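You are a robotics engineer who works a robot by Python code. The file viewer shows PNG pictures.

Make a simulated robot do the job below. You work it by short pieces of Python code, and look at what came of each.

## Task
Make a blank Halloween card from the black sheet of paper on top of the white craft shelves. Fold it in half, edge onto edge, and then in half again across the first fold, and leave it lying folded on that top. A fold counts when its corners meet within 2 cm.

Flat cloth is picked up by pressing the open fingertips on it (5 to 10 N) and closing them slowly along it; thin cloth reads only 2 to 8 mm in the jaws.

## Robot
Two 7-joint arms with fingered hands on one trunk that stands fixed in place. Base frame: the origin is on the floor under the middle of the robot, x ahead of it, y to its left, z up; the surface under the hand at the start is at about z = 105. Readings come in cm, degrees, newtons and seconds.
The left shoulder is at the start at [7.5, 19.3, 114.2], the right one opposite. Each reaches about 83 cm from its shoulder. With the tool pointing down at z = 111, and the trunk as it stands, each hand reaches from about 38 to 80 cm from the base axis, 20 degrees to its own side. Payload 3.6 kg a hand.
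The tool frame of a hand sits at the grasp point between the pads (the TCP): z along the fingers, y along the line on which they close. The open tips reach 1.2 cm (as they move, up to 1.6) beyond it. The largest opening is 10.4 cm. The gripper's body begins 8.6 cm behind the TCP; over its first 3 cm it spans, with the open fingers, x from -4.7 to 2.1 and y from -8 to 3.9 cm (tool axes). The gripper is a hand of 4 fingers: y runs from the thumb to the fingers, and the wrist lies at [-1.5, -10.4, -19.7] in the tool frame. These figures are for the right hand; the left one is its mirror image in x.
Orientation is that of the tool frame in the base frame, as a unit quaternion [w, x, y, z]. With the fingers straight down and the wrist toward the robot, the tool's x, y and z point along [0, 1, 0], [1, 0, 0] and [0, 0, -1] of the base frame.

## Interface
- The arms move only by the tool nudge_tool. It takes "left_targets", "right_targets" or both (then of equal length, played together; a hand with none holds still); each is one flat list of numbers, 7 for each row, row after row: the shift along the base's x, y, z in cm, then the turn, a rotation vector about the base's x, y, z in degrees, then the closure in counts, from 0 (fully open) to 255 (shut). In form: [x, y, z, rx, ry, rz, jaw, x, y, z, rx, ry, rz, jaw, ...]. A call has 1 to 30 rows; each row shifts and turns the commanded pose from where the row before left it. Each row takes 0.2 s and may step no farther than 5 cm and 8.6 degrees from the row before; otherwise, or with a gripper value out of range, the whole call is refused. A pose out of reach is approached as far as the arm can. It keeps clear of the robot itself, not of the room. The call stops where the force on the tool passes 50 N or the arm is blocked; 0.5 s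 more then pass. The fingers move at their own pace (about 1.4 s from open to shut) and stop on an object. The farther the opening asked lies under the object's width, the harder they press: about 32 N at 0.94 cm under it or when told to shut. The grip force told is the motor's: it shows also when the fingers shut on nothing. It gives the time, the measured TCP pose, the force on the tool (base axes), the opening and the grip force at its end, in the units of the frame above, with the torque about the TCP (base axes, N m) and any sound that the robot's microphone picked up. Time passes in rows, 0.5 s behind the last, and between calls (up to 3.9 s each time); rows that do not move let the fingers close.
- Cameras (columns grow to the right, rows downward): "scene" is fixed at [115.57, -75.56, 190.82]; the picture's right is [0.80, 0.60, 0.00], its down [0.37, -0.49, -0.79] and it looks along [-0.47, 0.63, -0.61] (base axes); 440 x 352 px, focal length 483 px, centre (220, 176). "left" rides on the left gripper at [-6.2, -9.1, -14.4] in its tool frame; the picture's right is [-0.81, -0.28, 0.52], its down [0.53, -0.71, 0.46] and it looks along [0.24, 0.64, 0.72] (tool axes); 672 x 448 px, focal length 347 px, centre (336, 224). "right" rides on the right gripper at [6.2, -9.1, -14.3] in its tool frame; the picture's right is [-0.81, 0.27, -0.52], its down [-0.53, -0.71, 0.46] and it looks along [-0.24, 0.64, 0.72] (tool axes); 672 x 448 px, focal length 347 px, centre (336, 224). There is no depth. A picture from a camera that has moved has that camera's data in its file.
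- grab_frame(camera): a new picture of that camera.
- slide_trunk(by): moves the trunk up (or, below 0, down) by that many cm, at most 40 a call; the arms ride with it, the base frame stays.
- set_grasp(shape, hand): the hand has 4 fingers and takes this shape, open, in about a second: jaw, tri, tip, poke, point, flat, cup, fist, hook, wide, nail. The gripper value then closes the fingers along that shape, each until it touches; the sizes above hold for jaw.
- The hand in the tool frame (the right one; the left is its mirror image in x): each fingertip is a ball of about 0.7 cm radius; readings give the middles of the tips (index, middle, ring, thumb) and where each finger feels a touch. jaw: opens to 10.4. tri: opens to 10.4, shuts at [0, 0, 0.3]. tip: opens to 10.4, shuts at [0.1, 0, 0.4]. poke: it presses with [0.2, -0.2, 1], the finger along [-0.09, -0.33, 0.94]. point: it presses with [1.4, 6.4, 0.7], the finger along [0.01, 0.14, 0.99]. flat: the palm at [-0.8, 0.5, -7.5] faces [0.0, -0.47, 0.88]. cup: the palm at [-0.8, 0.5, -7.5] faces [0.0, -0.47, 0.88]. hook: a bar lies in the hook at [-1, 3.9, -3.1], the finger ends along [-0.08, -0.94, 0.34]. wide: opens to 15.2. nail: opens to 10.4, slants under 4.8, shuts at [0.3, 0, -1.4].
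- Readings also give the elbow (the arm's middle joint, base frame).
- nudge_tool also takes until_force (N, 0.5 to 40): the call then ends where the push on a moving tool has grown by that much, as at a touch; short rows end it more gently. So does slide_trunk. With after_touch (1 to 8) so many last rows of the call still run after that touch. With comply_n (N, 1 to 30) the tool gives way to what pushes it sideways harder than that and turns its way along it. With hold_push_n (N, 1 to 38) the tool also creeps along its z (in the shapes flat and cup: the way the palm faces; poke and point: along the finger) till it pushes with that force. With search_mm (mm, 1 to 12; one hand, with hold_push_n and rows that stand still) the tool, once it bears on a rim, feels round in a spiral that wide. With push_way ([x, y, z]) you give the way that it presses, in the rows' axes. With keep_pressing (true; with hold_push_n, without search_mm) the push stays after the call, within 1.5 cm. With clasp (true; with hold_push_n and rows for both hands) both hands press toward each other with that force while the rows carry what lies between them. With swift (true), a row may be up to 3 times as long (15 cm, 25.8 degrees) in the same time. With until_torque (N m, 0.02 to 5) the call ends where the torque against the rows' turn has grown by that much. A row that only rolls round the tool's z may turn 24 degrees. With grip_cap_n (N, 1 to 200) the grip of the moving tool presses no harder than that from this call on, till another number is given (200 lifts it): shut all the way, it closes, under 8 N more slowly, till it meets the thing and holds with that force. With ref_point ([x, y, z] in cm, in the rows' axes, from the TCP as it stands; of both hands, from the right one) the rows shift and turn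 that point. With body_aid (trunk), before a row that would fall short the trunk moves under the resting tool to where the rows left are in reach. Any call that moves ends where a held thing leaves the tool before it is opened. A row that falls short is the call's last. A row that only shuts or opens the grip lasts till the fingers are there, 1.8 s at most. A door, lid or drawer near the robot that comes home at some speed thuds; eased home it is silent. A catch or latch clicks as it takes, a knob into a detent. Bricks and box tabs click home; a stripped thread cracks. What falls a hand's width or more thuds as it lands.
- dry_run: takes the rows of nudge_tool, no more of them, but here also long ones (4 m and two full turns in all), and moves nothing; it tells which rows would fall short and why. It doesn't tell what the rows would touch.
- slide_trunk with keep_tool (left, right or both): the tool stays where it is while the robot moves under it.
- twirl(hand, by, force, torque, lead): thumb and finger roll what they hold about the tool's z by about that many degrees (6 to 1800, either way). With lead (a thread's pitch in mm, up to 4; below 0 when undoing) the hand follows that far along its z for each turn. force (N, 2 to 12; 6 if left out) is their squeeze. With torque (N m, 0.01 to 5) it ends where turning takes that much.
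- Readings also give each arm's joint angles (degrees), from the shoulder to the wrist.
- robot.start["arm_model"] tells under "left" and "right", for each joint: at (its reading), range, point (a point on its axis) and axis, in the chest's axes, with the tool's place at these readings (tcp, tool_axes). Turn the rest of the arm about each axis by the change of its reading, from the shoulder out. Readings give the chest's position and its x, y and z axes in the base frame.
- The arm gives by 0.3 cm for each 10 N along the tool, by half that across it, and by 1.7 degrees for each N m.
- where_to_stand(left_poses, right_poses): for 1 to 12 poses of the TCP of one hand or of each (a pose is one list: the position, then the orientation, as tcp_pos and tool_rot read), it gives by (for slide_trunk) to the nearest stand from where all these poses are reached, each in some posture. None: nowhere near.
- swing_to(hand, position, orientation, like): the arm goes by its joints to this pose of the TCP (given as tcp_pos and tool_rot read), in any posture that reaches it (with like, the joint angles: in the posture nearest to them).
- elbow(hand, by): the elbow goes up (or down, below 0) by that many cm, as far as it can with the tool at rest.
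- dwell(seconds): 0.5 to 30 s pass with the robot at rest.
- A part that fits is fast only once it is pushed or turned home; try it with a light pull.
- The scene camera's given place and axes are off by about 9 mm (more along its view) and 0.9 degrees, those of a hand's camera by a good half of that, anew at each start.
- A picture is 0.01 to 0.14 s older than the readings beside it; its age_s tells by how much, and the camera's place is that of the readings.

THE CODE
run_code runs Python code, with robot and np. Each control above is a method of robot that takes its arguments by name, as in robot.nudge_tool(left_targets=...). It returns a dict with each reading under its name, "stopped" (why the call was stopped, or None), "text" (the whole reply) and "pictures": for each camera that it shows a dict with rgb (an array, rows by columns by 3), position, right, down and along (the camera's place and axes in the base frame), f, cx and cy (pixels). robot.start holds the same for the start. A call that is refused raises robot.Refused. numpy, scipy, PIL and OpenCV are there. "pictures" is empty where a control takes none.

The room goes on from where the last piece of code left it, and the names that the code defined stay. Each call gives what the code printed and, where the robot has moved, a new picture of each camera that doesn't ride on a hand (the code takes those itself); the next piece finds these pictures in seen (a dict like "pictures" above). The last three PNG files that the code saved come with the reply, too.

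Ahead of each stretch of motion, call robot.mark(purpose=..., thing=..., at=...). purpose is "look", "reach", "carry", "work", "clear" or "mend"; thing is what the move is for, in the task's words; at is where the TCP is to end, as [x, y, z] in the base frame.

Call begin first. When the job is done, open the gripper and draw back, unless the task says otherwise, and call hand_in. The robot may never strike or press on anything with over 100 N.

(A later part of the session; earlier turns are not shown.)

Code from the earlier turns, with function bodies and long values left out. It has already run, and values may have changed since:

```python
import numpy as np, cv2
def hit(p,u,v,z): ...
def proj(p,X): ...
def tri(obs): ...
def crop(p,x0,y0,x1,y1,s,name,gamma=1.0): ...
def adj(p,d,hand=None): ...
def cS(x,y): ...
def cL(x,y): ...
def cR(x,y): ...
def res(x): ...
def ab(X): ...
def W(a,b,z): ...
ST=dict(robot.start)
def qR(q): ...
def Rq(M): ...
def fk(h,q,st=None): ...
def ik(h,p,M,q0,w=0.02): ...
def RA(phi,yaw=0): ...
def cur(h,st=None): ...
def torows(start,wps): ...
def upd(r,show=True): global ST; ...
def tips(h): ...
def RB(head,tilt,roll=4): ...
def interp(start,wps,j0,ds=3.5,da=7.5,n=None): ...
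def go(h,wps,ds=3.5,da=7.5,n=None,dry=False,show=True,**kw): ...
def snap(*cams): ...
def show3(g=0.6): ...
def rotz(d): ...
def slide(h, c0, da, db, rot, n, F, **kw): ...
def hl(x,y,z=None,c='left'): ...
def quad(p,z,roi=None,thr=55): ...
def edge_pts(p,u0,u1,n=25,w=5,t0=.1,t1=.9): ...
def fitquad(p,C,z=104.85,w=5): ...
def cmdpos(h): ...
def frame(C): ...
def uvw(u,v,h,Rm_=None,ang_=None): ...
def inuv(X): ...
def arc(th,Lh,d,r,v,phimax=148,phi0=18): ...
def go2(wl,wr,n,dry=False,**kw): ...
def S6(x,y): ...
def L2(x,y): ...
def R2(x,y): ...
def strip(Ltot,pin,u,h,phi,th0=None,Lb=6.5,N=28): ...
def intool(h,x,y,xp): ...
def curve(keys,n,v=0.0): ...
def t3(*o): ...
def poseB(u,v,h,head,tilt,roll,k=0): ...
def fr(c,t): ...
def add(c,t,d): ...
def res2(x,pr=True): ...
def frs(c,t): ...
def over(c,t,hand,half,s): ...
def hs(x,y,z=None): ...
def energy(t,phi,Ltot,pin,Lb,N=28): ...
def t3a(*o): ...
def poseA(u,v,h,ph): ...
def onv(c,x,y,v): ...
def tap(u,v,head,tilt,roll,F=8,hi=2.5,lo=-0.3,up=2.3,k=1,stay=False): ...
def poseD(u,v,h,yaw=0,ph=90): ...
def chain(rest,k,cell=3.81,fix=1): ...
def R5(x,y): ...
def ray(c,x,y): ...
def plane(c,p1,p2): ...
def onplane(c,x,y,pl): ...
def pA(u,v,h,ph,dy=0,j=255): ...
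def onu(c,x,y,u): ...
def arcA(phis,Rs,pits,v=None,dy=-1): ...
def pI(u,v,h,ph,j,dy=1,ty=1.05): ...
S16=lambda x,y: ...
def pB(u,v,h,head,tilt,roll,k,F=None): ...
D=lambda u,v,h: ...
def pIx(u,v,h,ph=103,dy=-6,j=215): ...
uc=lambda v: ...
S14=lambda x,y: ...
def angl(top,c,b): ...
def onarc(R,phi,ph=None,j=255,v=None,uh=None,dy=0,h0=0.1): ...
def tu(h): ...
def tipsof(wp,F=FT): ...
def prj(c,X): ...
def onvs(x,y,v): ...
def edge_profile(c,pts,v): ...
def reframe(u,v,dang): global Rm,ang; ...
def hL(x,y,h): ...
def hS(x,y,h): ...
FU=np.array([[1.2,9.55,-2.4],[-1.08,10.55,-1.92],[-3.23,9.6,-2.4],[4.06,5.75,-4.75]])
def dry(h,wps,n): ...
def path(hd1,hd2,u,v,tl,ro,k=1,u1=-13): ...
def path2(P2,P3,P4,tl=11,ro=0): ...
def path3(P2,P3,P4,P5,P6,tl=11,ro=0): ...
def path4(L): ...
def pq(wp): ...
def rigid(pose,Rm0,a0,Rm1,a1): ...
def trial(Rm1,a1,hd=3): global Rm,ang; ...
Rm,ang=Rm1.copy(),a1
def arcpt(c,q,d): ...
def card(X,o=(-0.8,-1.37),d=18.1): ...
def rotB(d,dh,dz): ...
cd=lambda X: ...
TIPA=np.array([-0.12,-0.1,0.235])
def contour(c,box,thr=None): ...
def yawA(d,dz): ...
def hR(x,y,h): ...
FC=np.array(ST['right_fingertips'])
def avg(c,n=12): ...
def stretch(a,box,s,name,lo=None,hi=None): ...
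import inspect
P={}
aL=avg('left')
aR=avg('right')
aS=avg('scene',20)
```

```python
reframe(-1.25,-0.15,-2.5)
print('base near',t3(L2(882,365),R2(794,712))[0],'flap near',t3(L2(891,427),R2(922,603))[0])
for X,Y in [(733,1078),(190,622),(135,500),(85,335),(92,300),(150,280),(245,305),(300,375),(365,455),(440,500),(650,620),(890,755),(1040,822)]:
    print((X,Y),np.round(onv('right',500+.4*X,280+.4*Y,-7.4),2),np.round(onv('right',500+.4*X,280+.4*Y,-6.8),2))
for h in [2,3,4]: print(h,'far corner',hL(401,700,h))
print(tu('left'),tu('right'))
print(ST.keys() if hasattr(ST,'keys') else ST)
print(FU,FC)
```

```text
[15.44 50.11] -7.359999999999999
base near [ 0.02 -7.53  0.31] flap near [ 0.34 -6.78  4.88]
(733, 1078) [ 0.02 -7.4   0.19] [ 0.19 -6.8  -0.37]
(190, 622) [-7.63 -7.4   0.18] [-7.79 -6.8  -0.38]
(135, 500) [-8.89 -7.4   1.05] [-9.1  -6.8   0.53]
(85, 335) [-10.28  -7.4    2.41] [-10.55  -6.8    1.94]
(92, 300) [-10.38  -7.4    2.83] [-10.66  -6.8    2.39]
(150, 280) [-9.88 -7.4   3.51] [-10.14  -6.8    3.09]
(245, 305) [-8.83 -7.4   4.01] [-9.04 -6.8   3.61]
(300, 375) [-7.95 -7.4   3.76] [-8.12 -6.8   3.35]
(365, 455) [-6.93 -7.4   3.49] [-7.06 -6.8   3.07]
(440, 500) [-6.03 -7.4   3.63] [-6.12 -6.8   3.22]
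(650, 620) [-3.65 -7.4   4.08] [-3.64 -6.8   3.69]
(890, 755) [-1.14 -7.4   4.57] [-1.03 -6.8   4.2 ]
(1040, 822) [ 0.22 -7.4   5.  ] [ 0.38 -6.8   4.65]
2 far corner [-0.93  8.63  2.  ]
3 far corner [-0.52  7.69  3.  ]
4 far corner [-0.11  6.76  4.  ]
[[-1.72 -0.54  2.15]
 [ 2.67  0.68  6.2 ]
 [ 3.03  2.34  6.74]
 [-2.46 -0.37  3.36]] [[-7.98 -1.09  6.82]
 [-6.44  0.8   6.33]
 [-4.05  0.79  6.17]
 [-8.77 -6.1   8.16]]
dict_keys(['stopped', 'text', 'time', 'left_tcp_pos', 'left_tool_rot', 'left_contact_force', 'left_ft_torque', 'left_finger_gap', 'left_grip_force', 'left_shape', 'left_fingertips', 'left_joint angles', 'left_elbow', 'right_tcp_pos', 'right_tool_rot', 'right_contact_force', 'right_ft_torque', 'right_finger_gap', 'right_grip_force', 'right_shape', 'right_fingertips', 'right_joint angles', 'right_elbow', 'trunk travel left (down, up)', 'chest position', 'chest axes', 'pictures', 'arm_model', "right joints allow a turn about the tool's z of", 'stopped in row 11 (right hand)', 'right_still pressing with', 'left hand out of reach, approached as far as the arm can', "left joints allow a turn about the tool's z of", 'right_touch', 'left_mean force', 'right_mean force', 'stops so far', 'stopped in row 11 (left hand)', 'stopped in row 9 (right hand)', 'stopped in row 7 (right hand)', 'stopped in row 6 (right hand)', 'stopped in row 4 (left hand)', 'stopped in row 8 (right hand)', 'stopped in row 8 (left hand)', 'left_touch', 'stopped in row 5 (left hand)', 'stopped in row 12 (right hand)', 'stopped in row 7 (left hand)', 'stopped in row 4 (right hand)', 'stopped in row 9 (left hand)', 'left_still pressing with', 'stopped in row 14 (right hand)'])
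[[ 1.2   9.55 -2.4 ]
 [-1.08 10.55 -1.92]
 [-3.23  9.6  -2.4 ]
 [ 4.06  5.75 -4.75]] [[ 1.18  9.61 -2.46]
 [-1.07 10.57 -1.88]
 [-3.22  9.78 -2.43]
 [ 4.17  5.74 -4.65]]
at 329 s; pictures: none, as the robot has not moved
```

```python
t=tu('left');pc=(t[0]+t[3])/2;nn=(t[3]-t[0]);nn/=np.linalg.norm(nn);print(pc,nn)
def onpl(c,x,y,p,n):
    o,d=ray(P[c],x/2,y/2);o2=inuv(o);d2=inuv(o+d)-o2;return o2+d2*((p-o2)@n)/(d2@n)
for X,Y in [(560,528),(620,520),(700,475),(800,395),(900,378),(1000,345),(1100,270),(548,510),(650,450),(780,362),(870,310),(1000,253)]:
    x,y=340+X/2,300+Y/2
    q=onpl('left',x,y,pc,nn);q2=onpl('left',x,y,pc,np.array([-.26,0,.966]))
    print((X,Y),np.round(q,2),round(np.hypot(q[0]-pc[0],q[2]-pc[2]),2),np.round(q2,2),round(np.hypot(q2[0]-pc[0],q2[2]-pc[2]),2))
print(inuv(P['left']['position']),inuv(P['right']['position']))
```

```text
[-2.09 -0.46  2.75] [-0.52  0.12  0.85]
(560, 528) [ 0.28 -0.27  4.18] 2.77 [-0.06  0.11  3.3 ] 2.1
(620, 520) [-0.02 -0.86  4.08] 2.45 [-0.37 -0.53  3.22] 1.78
(700, 475) [ 0.07 -2.    4.3 ] 2.66 [-0.37 -1.67  3.22] 1.79
(800, 395) [ 0.5  -3.51  4.77] 3.29 [-0.07 -3.21  3.3 ] 2.09
(900, 378) [ 0.09 -4.45  4.65] 2.88 [-0.53 -4.25  3.18] 1.62
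(1000, 345) [-0.11 -5.48  4.67] 2.75 [-0.79 -5.39  3.1 ] 1.34
(1100, 270) [ 0.24 -6.66  5.05] 3.27 [-0.55 -6.74  3.17] 1.59
(548, 510) [ 0.62 -0.38  4.4 ] 3.17 [0.24 0.06 3.38] 2.42
(650, 450) [ 0.75 -1.83  4.69] 3.44 [ 0.27 -1.4   3.39] 2.45
(780, 362) [ 1.04 -3.59  5.11] 3.92 [ 0.44 -3.25  3.44] 2.62
(870, 310) [ 1.12 -4.64  5.31] 4.1 [ 0.45 -4.41  3.44] 2.63
(1000, 253) [ 1.02 -5.95  5.43] 4.11 [ 0.27 -5.92  3.39] 2.44
[ 5.6  -6.16 17.8 ] [ -3.81 -21.71  13.49]
at 329 s; pictures: none, as the robot has not moved
```

```python
for X,Y in [(355,208),(410,150),(475,105),(240,240)]:
    x,y=500+.4*X,280+.4*Y
    print((X,Y),[list(hR(x,y,h)) for h in (2,3,4)])
for v,hd,tl,rl in [(1,18,11,2),(5,15,11,2),(-3,20,11,2),(-6,22,11,2),(-6,30,11,2)]:
    w0=pB(-9.7,v,5.5,hd,tl,rl,1,FU);w1=pB(-10.3,v,0.9,hd,tl,rl,1,FU)
    print(v,hd,tipsof(w1,FU).tolist());print(dry('right',[w0,w1],[3,3]))
```

```text
(355, 208) [[np.float64(-10.43), np.float64(-0.64), np.float64(2.0)], [np.float64(-9.85), np.float64(-2.47), np.float64(3.0)], [np.float64(-9.27), np.float64(-4.31), np.float64(4.0)]]
(410, 150) [[np.float64(-10.91), np.float64(1.93), np.float64(2.0)], [np.float64(-10.29), np.float64(-0.12), np.float64(3.0)], [np.float64(-9.68), np.float64(-2.18), np.float64(4.0)]]
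(475, 105) [[np.float64(-11.17), np.float64(4.83), np.float64(2.0)], [np.float64(-10.53), np.float64(2.52), np.float64(3.0)], [np.float64(-9.89), np.float64(0.21), np.float64(4.0)]]
(240, 240) [[np.float64(-10.77), np.float64(-3.24), np.float64(2.0)], [np.float64(-10.16), np.float64(-4.85), np.float64(3.0)], [np.float64(-9.56), np.float64(-6.45), np.float64(4.0)]]
1 18 [[-12.12, -0.75, 1.15], [-10.3, 1.0, 0.9], [-7.93, 0.67, 1.01], [-13.47, -5.73, 2.38]]
every row is in reach
5 15 [[-12.21, 3.35, 1.15], [-10.3, 5.0, 0.9], [-7.95, 4.54, 1.01], [-13.82, -1.55, 2.38]]
every row is in reach
-3 20 [[-12.06, -4.81, 1.15], [-10.3, -3.0, 0.9], [-7.92, -3.25, 1.01], [-13.23, -9.83, 2.38]]
every row is in reach
-6 22 [[-12.0, -7.87, 1.15], [-10.3, -6.0, 0.9], [-7.91, -6.17, 1.01], [-12.99, -12.93, 2.38]]
every row is in reach
-6 30 [[-11.72, -8.09, 1.15], [-10.3, -6.0, 0.9], [-7.91, -5.83, 1.01], [-12.0, -13.24, 2.38]]
every row is in reach
at 329 s; pictures: scene
```

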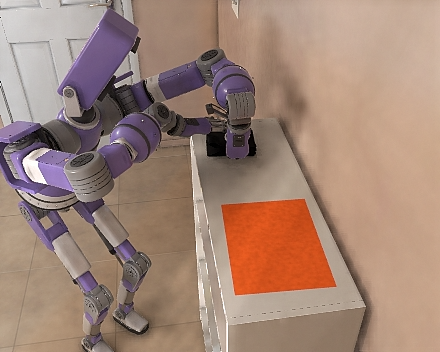

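```python
wB0=pB(-9.3,-5.7,5.4,22,11,2,1,FU);wB1=pB(-9.6,-5.7,3.2,22,11,2,1,FU);wB2=pB(-10.1,-5.7,0.5,22,11,2,1,FU)
t=tu('left');pc=(t[0]+t[3])/2
wA0=(cur('left')[0],cur('left')[1],255)
wA1=pA(-2.4,-0.6,2.3,146,1.2);wA2=pA(-3.0,-0.85,1.6,146,-0.5)
print(inuv(cur('left')[0]+cur('left')[1]@TIPA))
robot.mark(purpose='work',thing='black sheet of paper',at=[float(x) for x in wB2[0]])
r=go('right',[wB0],n=[4])
r=go2([wA1,wA2],[wB1,wB2],([3,4],[3,4]),until_force=7)
print(tu('left'),tu('right'));print(r['text'][:1500]);show3()
```

```text
[-2.07 -0.48  2.7 ]
t 330.4 stopped: None
left abz [ 13.6   50.02 107.75] F [-0.14 -0.57 -0.1 ] gap 0.55 grip 5.4 q [149.3, 39.8, -107.9, 87.9, 109.9, -110.9, -5.3]
right abz [  6.65  36.22 105.33] F [-0.14  1.13 -1.  ] gap 0.0 grip 0.2 q [138.9, 5.2, -85.8, 128.5, -125.0, 63.8, -98.7]
t 332.8 stopped: None
left abz [ 12.67  49.79 106.62] F [-0.28 -0.28  0.9 ] gap 0.55 grip 4.9 q [148.8, 41.7, -107.8, 91.7, 108.9, -110.3, -6.3]
right abz [  5.73  36.16 101.01] F [-0.14  0.28  1.6 ] gap 0.0 grip 0.1 q [133.6, 2.9, -91.3, 130.0, -134.6, 64.4, -95.4]
[[-2.61 -0.86  1.02]
 [ 1.87  0.13  5.03]
 [ 2.32  1.77  5.56]
 [-3.33 -0.65  2.23]] [[-11.98  -7.72   1.3 ]
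 [-10.47  -5.62   1.18]
 [ -8.08  -5.83   1.12]
 [-12.89 -12.78   2.31]]
time: 332.8
left_tcp_pos: [44.17, 26.25, 106.62]
left_tool_rot: [-0.446, 0.837, 0.28, -0.151]
left_contact_force: [-0.4, 0.0, 0.9]
left_ft_torque: [0.01, 0.0, 0.02]
left_finger_gap: 0.55
left_grip_force: 4.9
left_shape: tip
left_fingertips: [[-0.19, 0.55, 0.26], [0.84, -0.29, -5.69], [2.48, -0.5, -6.35], [0.01, -0.86, 0.18]]
left_joint angles: [148.8, 41.7, -107.8, 91.7, 108.9, -110.3, -6.3]
left_elbow: [30.23, 38.08, 124.67]
right_tcp_pos: [29.62, 21.52, 101.01]
right_tool_rot: [0.023, 0.257, 0.954, 0.149]
right_contact_force: [0.1, 0.3, 1.6]
right_ft_torque: [0.11, -0.11, 0.01]
right_finger_gap: 0.0
right_grip_force: 0.1
right_shape: flat
right_fingertips: [[1.18, 9.57, -2.53], [-1.02, 10.85, -2.08], [-3.15, 9.8, -2.42], [3.99, 5.71, -4.69]]
right_joint angles: [133.6, 2.9, -91.3, 130.0, -134.6, 64.4, -95.4]
right_elbow: [38.04, -17.96, 120.55]
left joints allow a turn about the tool's z of: [50.0, -110.0]
right joints allow a turn about the tool's z of: [20.0, -40.0]
trunk travel left (down, up): [-36.9, 16.7]
chest position: [5.81, -0.09, 114.56]
chest axes: [[0.8619, 0.0, -0.5071], [0.0, 1.0, 0.0001], [0.5071, -0.0001, 0.8619]]
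stops so far: 1, the hardest at 93 N
at 333 s; pictures: scene, s.png, l.png, r.png
```

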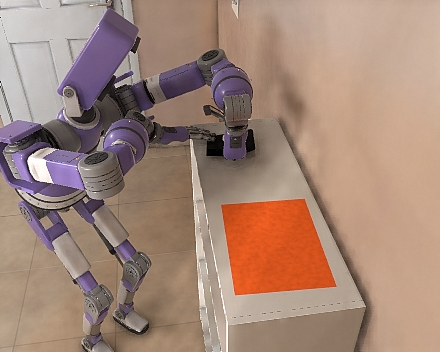

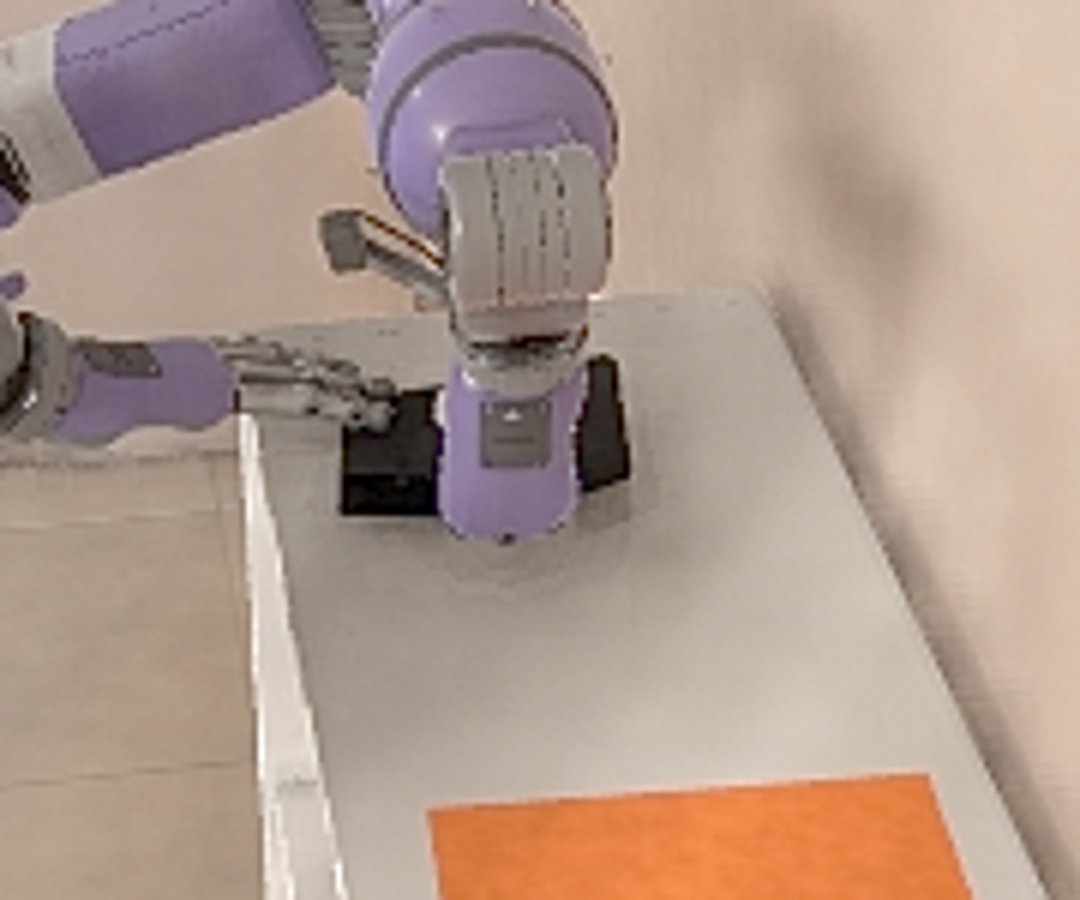

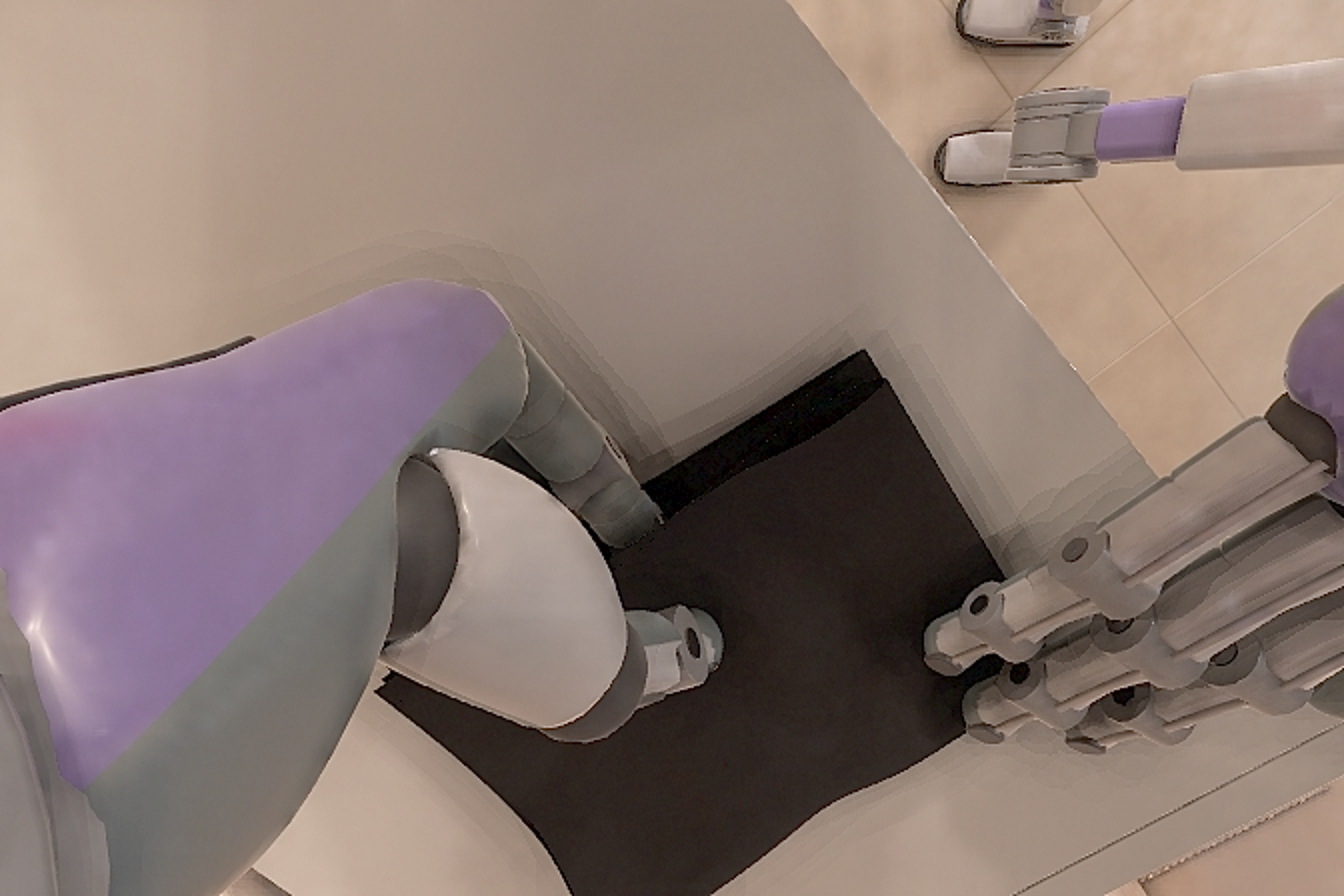

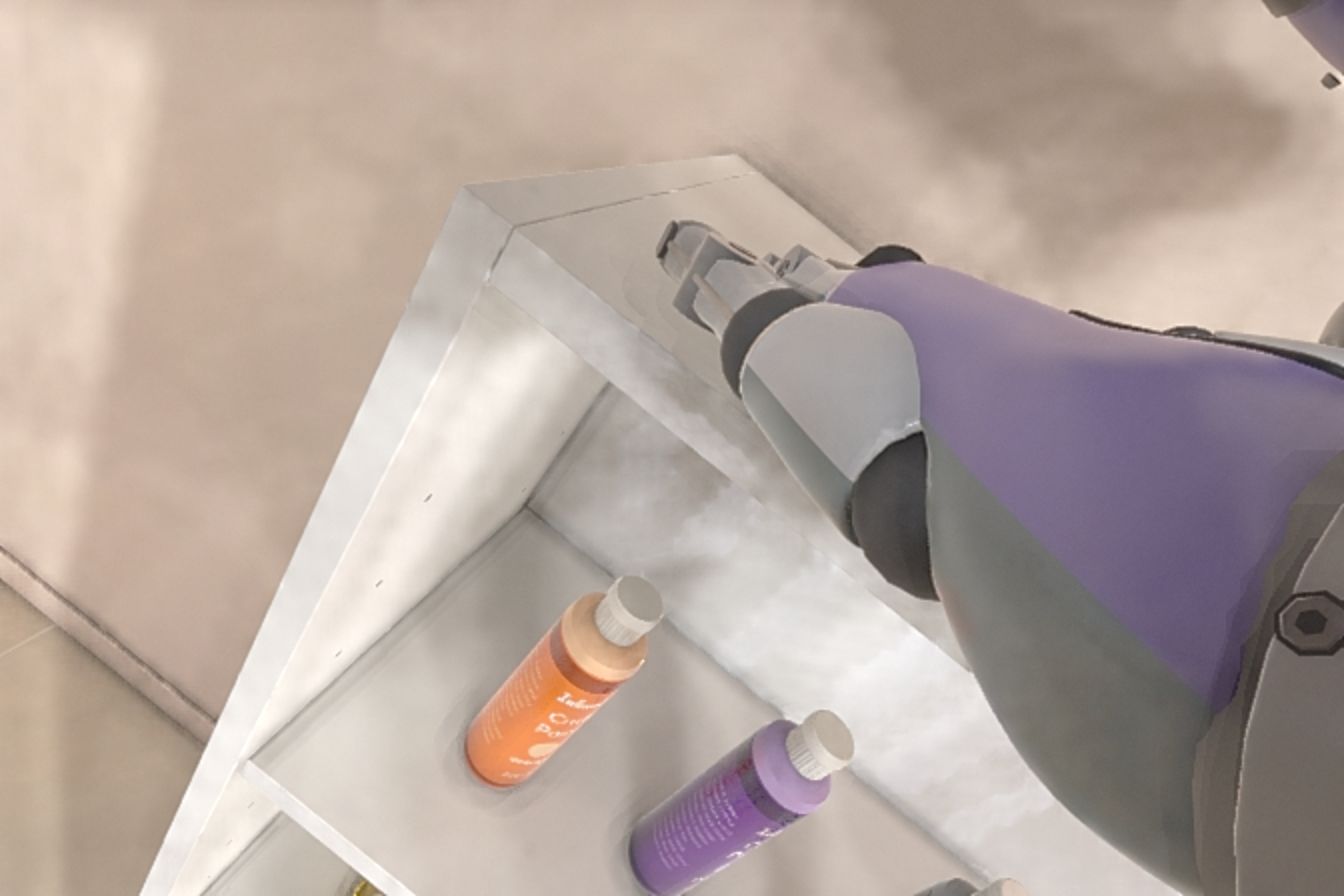

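```python
print('base near',hL(866,350,0.15),'edge',hL(643,484,0.15),hL(643,484,0.6),'near edge',hL(1003,575,0.3))
for h in [1,2,2.5,3]: print(h,'flap near',hL(887,380,h),'far1',hL(375,691,h),'far2',hL(384,681,h))
for x,y in [(965,735),(900,775),(835,800),(715,893)]: print('nose',[hL(x,y,h).tolist() for h in (0.4,1.5)])
print('scene',hS(342,515,0.1),[hS(630,478,h).tolist() for h in (0,1,2,3)])
aL=avg('left');aS=avg('scene',20)
stretch(aL,(170,150,530,448),4,'l.png');stretch(aS,(195,120,270,165),14,'s.png')
```

```text
base near [-0.36 -7.65  0.15] edge [-0.09 -1.18  0.15] [ 0.03 -1.33  0.6 ] near edge [-7.51 -7.48  0.3 ]
1 flap near [-0.98 -7.64  1.  ] far1 [-0.61  8.71  1.  ] far2 [-0.5   8.24  1.  ]
2 flap near [-0.63 -7.58  2.  ] far1 [-0.28  7.73  2.  ] far2 [-0.18  7.29  2.  ]
2.5 flap near [-0.45 -7.55  2.5 ] far1 [-0.12  7.24  2.5 ] far2 [-0.02  6.82  2.5 ]
3 flap near [-0.28 -7.52  3.  ] far1 [0.05 6.75 3.  ] far2 [0.14 6.34 3.  ]
nose [[-11.52, -4.21, 0.4], [-10.43, -4.37, 1.5]]
nose [[-11.81, -1.94, 0.4], [-10.7, -2.26, 1.5]]
nose [[-11.61, 0.15, 0.4], [-10.52, -0.31, 1.5]]
nose [[-12.89, 5.45, 0.4], [-11.71, 4.63, 1.5]]
scene [-0.17 -7.88  0.1 ] [[-3.19, 7.14, 0.0], [-1.74, 6.98, 1.0], [-0.28, 6.83, 2.0], [1.17, 6.67, 3.0]]
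0.027777778 38.09722
0.016666668 39.091652
at 333 s; pictures: l.png, s.png
```

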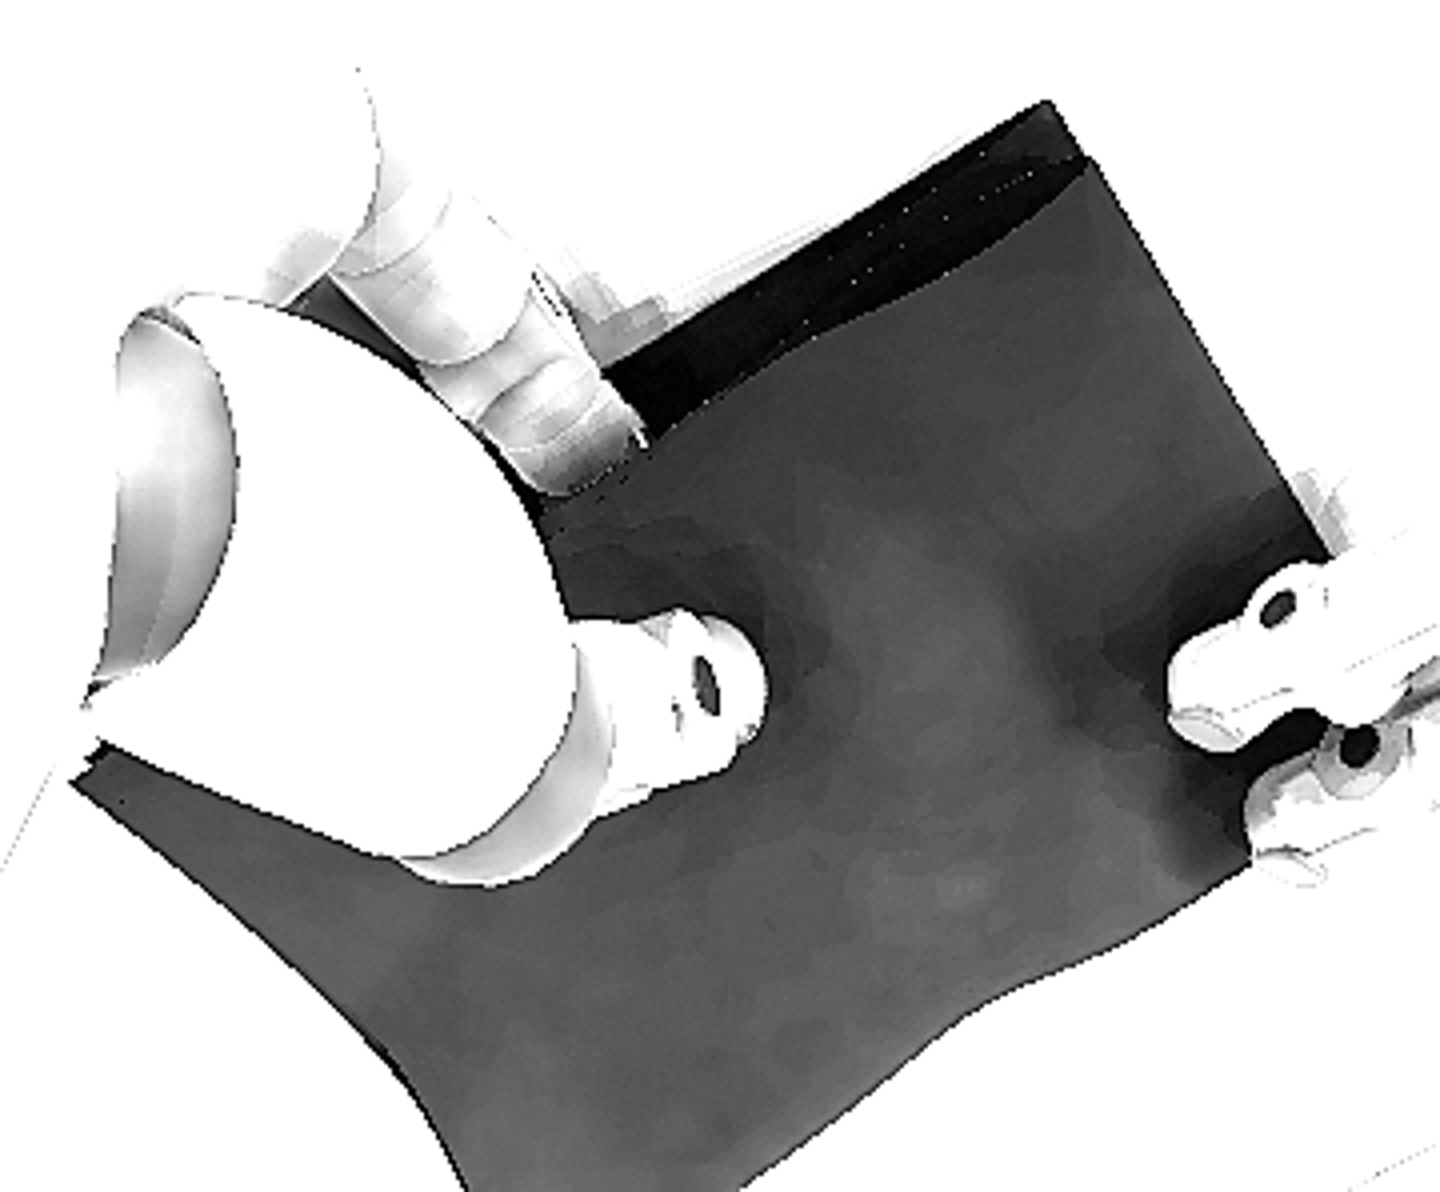

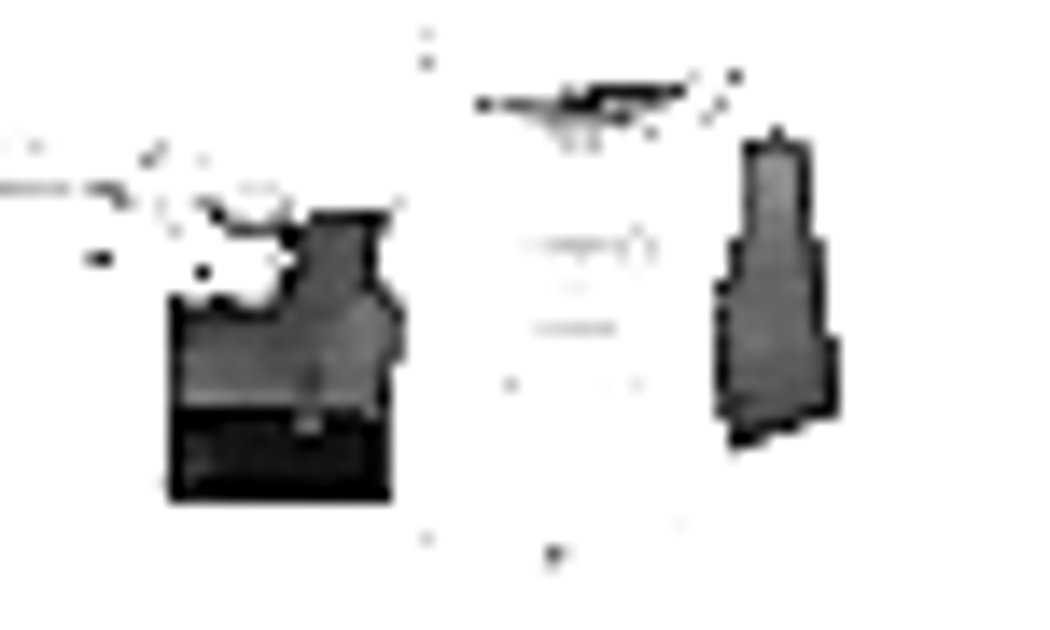

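```python
r=upd(robot.nudge_tool(left_targets=[0,0,0,0,0,0,255]*3,hold_push_n=5,push_way=[0,0,-1],keep_pressing=True))
r=upd(robot.nudge_tool(right_targets=[0,0,0,0,0,0,0]*4,hold_push_n=14,push_way=[0,0,-1]))
print(tu('left'),tu('right'));print(r.get('right_touch'),r.get('left_touch'),r.get('right_mean force'));show3()
```

```text
t 333.9 stopped: None
left abz [ 12.76  49.77 106.42] F [-0.78  0.07  2.3 ] gap 0.55 grip 4.9 q [148.5, 41.8, -107.8, 91.9, 108.7, -110.0, -6.1]
right abz [  5.79  36.25 101.07] F [-0.57  1.41  2.7 ] gap 0.0 grip 0.1 q [133.5, 2.9, -91.3, 129.9, -134.8, 64.3, -95.5]
t 335.2 stopped: None
left abz [ 12.77  49.72 106.37] F [0.78 0.49 5.4 ] gap 0.54 grip 5.0 q [148.4, 41.8, -107.8, 92.0, 108.6, -109.9, -6.1]
right abz [  5.79  36.23 100.34] F [0.21 0.92 7.3 ] gap 0.0 grip 0.0 q [132.2, 2.9, -92.5, 130.6, -138.1, 64.7, -94.5]
[[-2.54 -0.96  0.81]
 [ 1.98  0.09  4.77]
 [ 2.42  1.73  5.31]
 [-3.33 -0.66  1.93]] [[-11.89  -7.75   0.8 ]
 [-10.22  -5.74   0.88]
 [ -7.75  -5.87   0.75]
 [-12.79 -12.84   1.72]]
None None [-0.18, -0.57, 5.8]
at 335 s; pictures: scene, s.png, l.png, r.png
```

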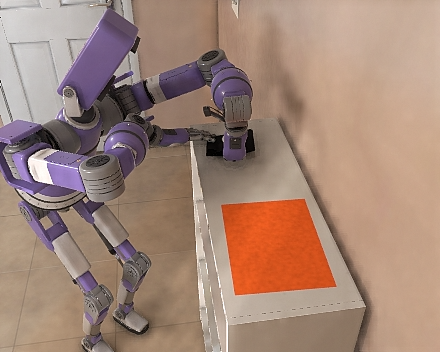

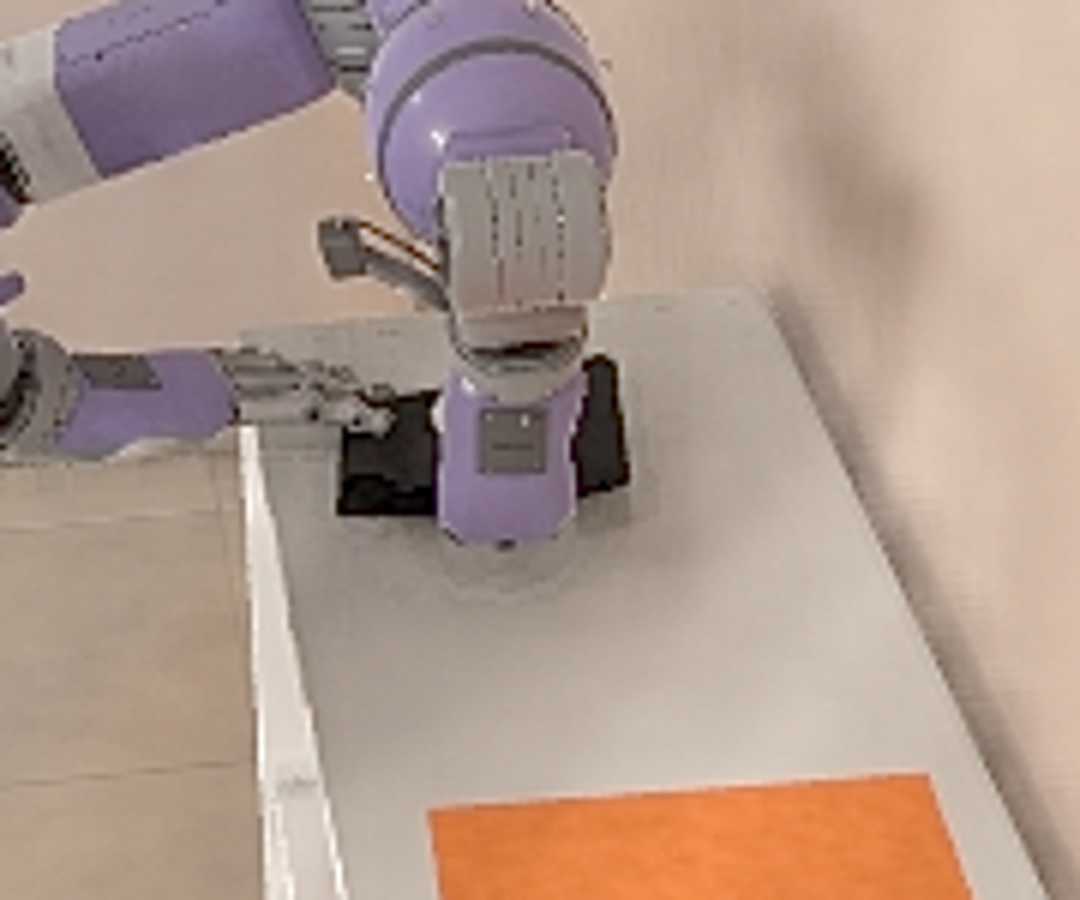

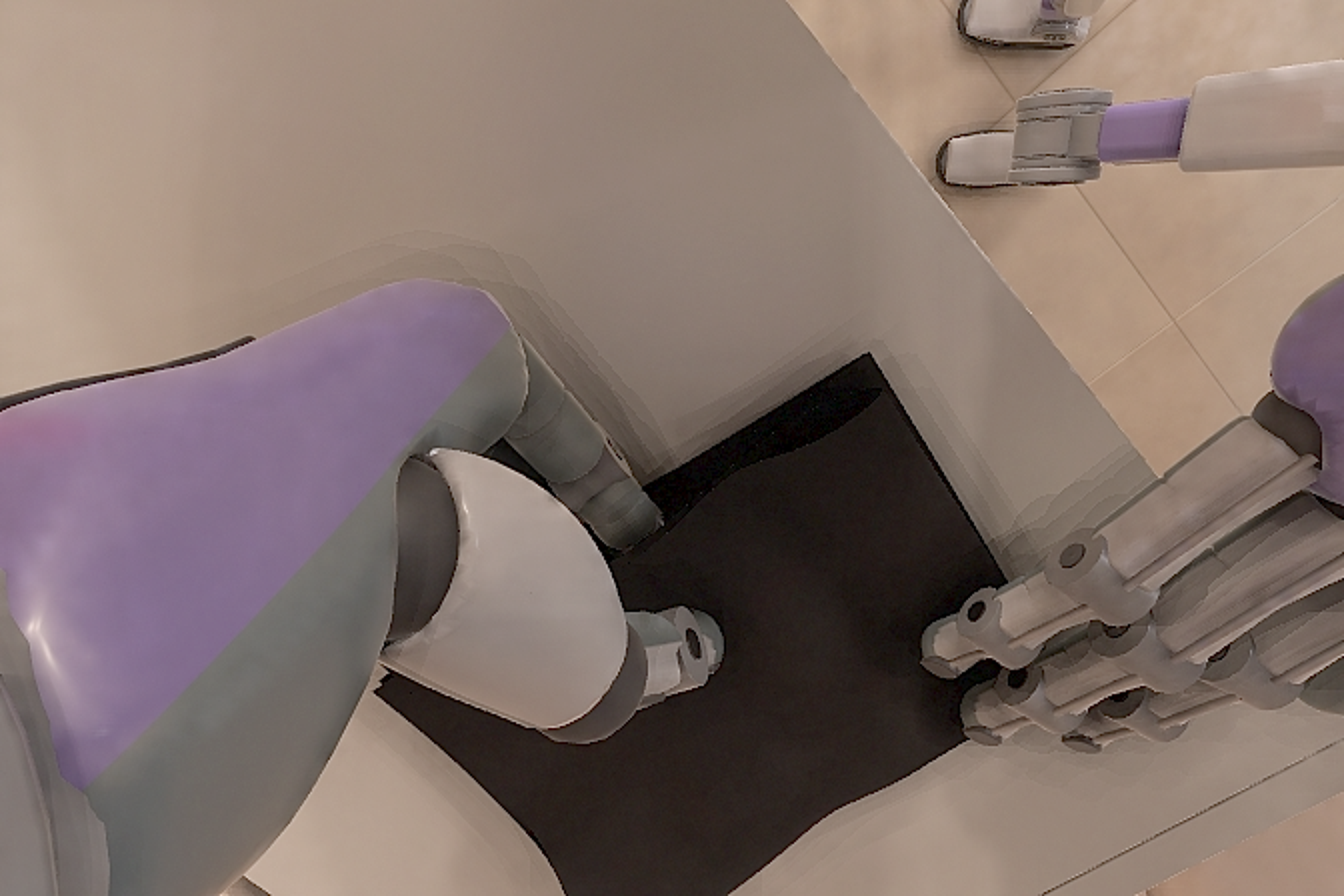

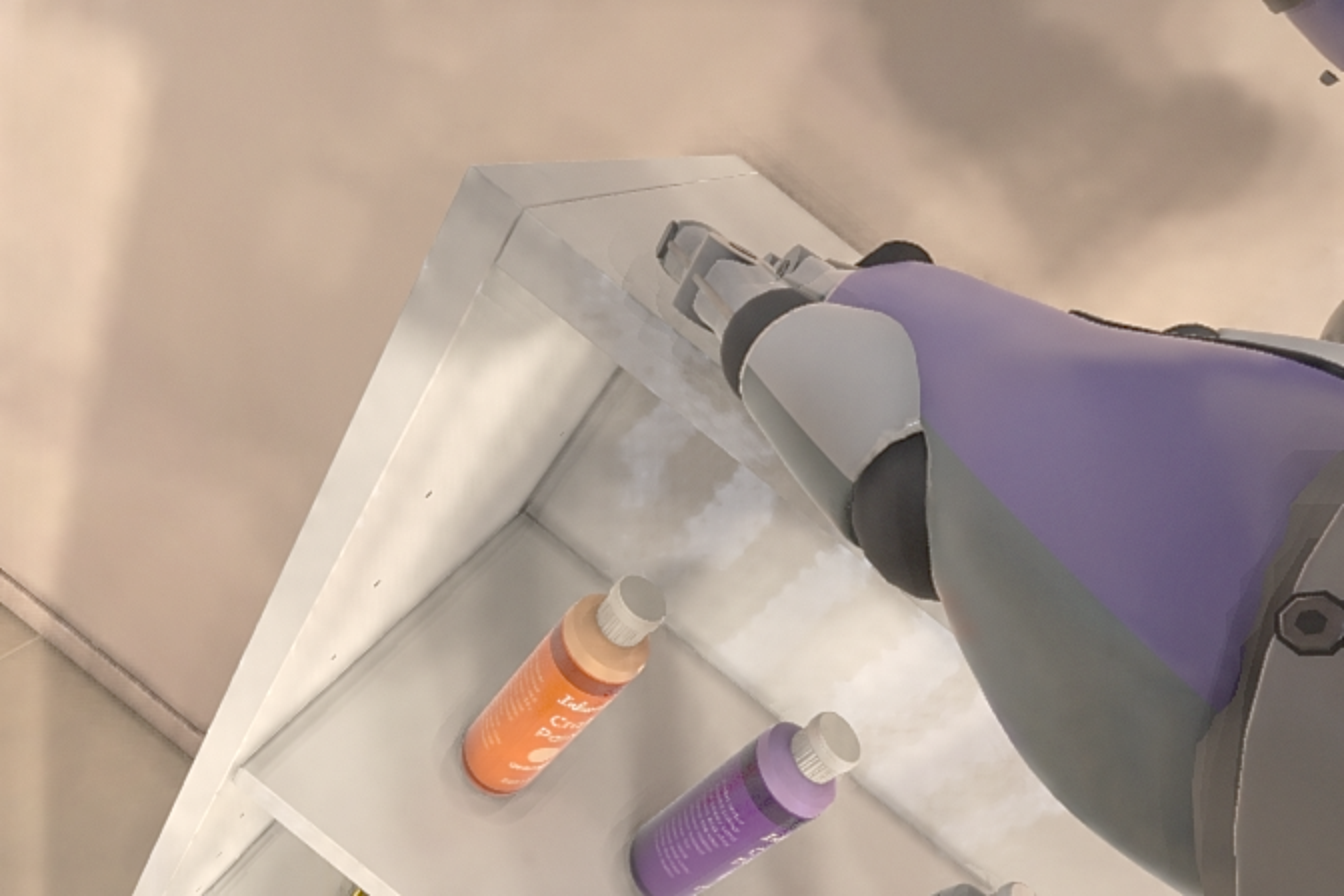

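```python
def press(u,v,hd,hup=4.2,F=8,tl=13,rl=1,u0=None):
    t=tu('right')[1]
    p,M=cur('right')
    w0=(p+np.array([0,0,hup-t[2]]),M,0)
    w1=pB(u if u0 is None else u0,v,hup,hd,tl,rl,1,FU);w2=pB(u,v,-1.2,hd,tl,rl,1,FU)
    robot.mark(purpose='work',thing='black sheet of paper',at=[float(x) for x in pB(u,v,0.5,hd,tl,rl,1,FU)[0]])
    r=go('right',[w0,w1],n=[2,3],show=False)
    print('hover',tu('right').tolist(),r['stopped'])
    r=go('right',[w2],n=[8],until_force=F)
    print(tu('left').tolist(),tu('right').tolist())
press(-10.3,-1.2,20)
show3()
```

```text
hover [[-12.08, -2.86, 4.07], [-10.32, -1.0, 3.62], [-7.9, -1.04, 3.89], [-13.25, -7.81, 5.33]] None
t 339.3 stopped: stopped in row 8 (right hand): the force on the tool changed by as much as was asked; the commanded pose now lies on the row's line, as far along as the tool got
left abz [ 12.73  49.78 106.41] F [ 0.99 -1.27  5.4 ] gap 0.54 grip 5.5 q [148.4, 41.8, -107.7, 91.9, 108.6, -109.9, -6.1]
right abz [  6.13  40.68 100.87] F [-0.71  1.13  4.6 ] gap 9.6 grip 0.1 q [133.7, -1.1, -92.2, 119.8, -132.8, 62.3, -99.6]
[[-2.59, -0.91, 0.85], [1.93, 0.14, 4.81], [2.37, 1.78, 5.35], [-3.38, -0.61, 1.97]] [[-12.0, -2.97, 0.87], [-10.17, -1.09, 0.81], [-7.88, -1.25, 0.78], [-13.15, -8.01, 2.02]]
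at 339 s; pictures: scene, s.png, l.png, r.png
```

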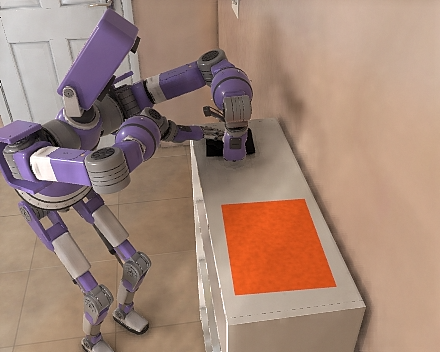

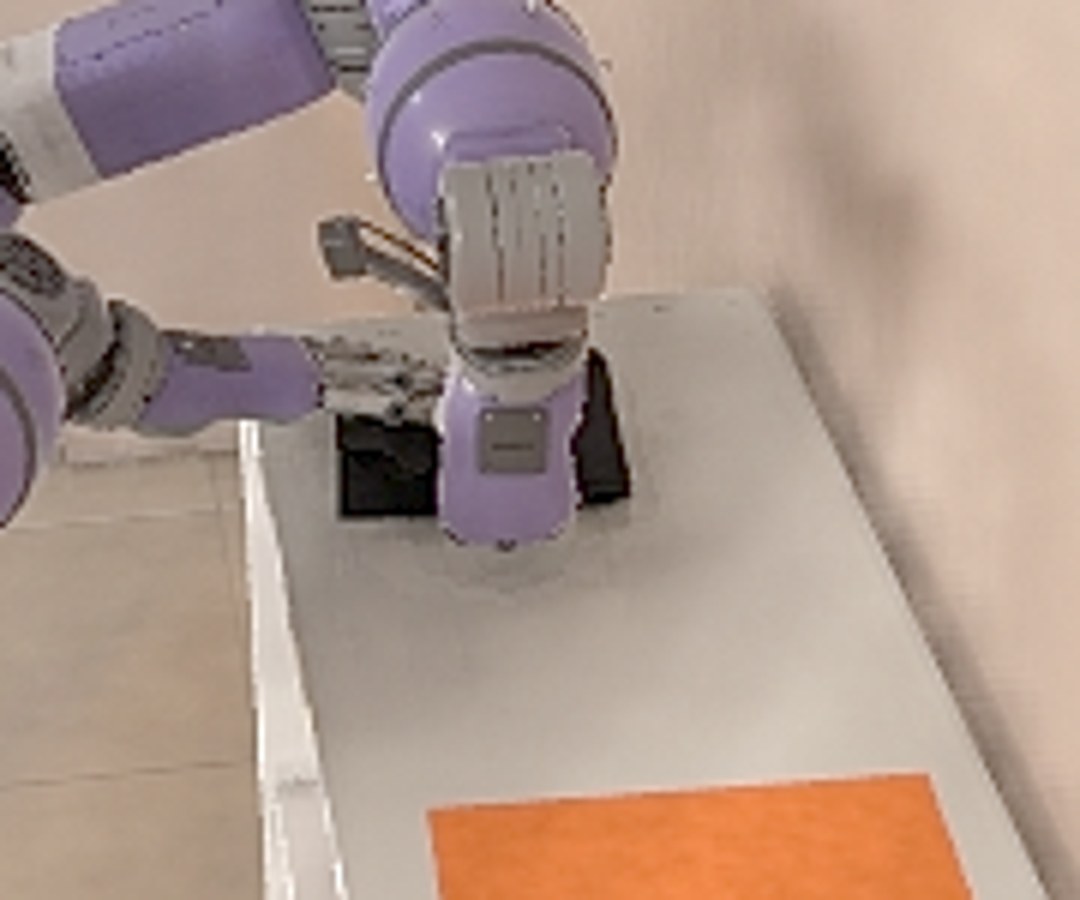

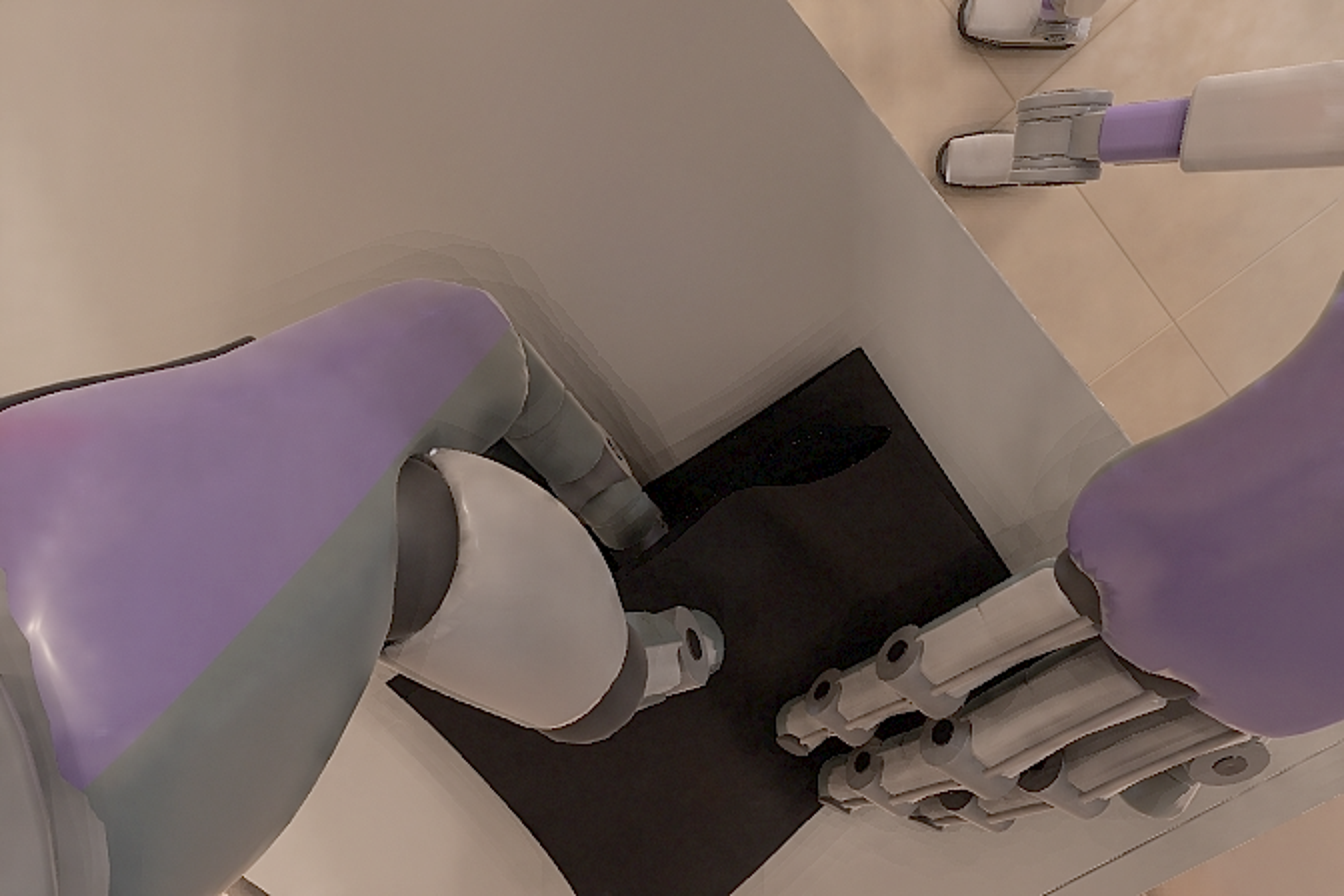

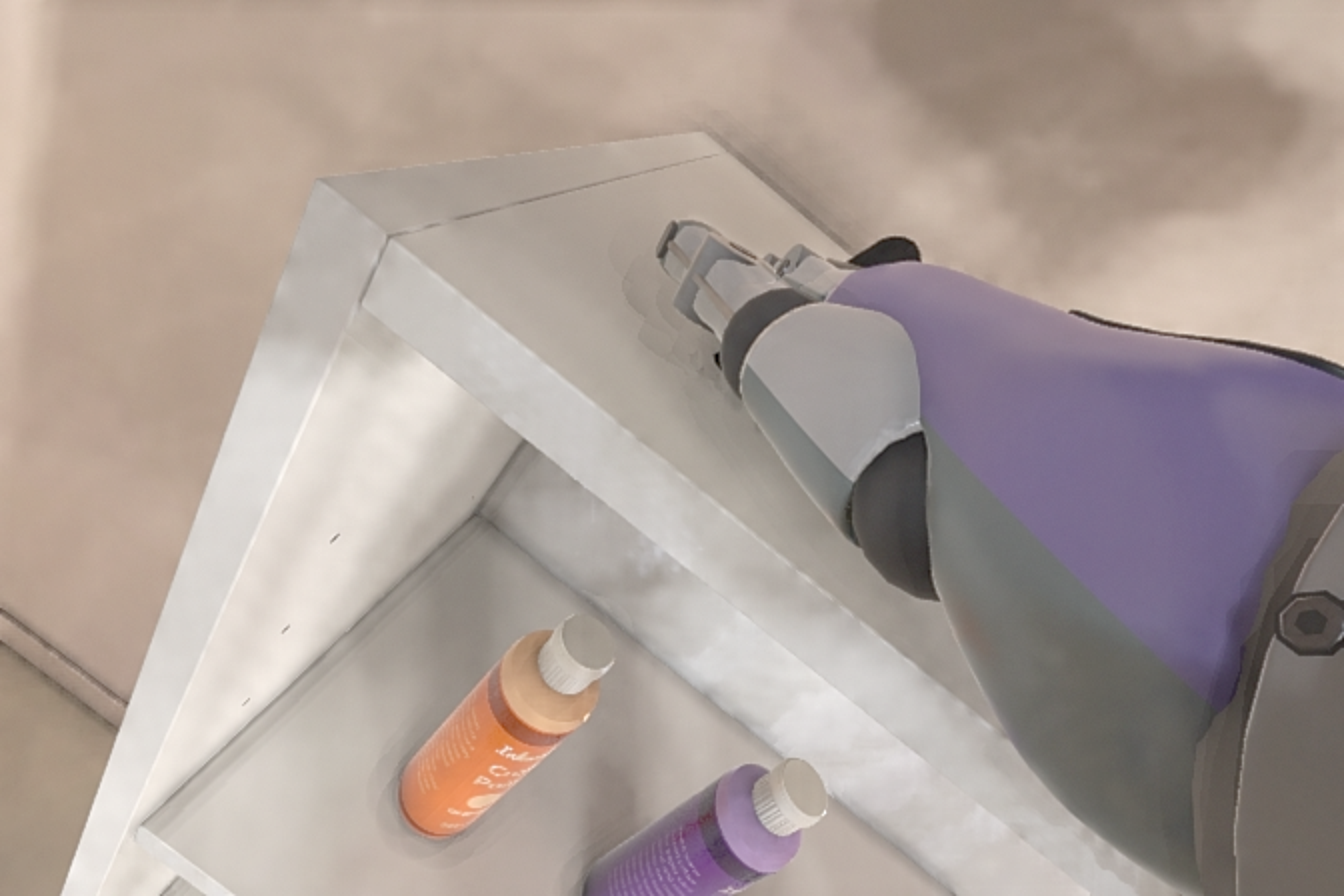

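```python
print('base near',hL(861,348,0.15),'edge',hL(643,484,0.15),'near edge',hL(1010,572,0.3))
for h in [1,2,3,4,5]: print(h,'flap near',hL(891,432,h),'far1',hL(386,681,h))
for x,y in [(820,805),(770,855),(730,893)]: print('nose',[hL(x,y,h).tolist() for h in (0.4,1.5)])
aL=avg('left');aS=avg('scene',20)
stretch(aL,(170,150,530,448),4,'l.png');stretch(aS,(195,120,270,165),14,'s.png')
```

```text
base near [-0.17 -7.63  0.15] edge [-0.02 -1.36  0.15] near edge [-7.3  -7.71  0.3 ]
1 flap near [-2.   -7.14  1.  ] far1 [-0.44  7.81  1.  ]
2 flap near [-1.58 -7.11  2.  ] far1 [-0.12  6.86  2.  ]
3 flap near [-1.16 -7.09  3.  ] far1 [0.2  5.92 3.  ]
4 flap near [-0.73 -7.07  4.  ] far1 [0.53 4.97 4.  ]
5 flap near [-0.31 -7.04  5.  ] far1 [0.85 4.03 5.  ]
nose [[-11.21, 0.42, 0.4], [-10.13, -0.08, 1.5]]
nose [[-12.1, 2.76, 0.4], [-10.96, 2.11, 1.5]]
nose [[-12.78, 4.73, 0.4], [-11.6, 3.94, 1.5]]
0.0 37.627777
0.0 42.86013
at 339 s; pictures: l.png, s.png
```

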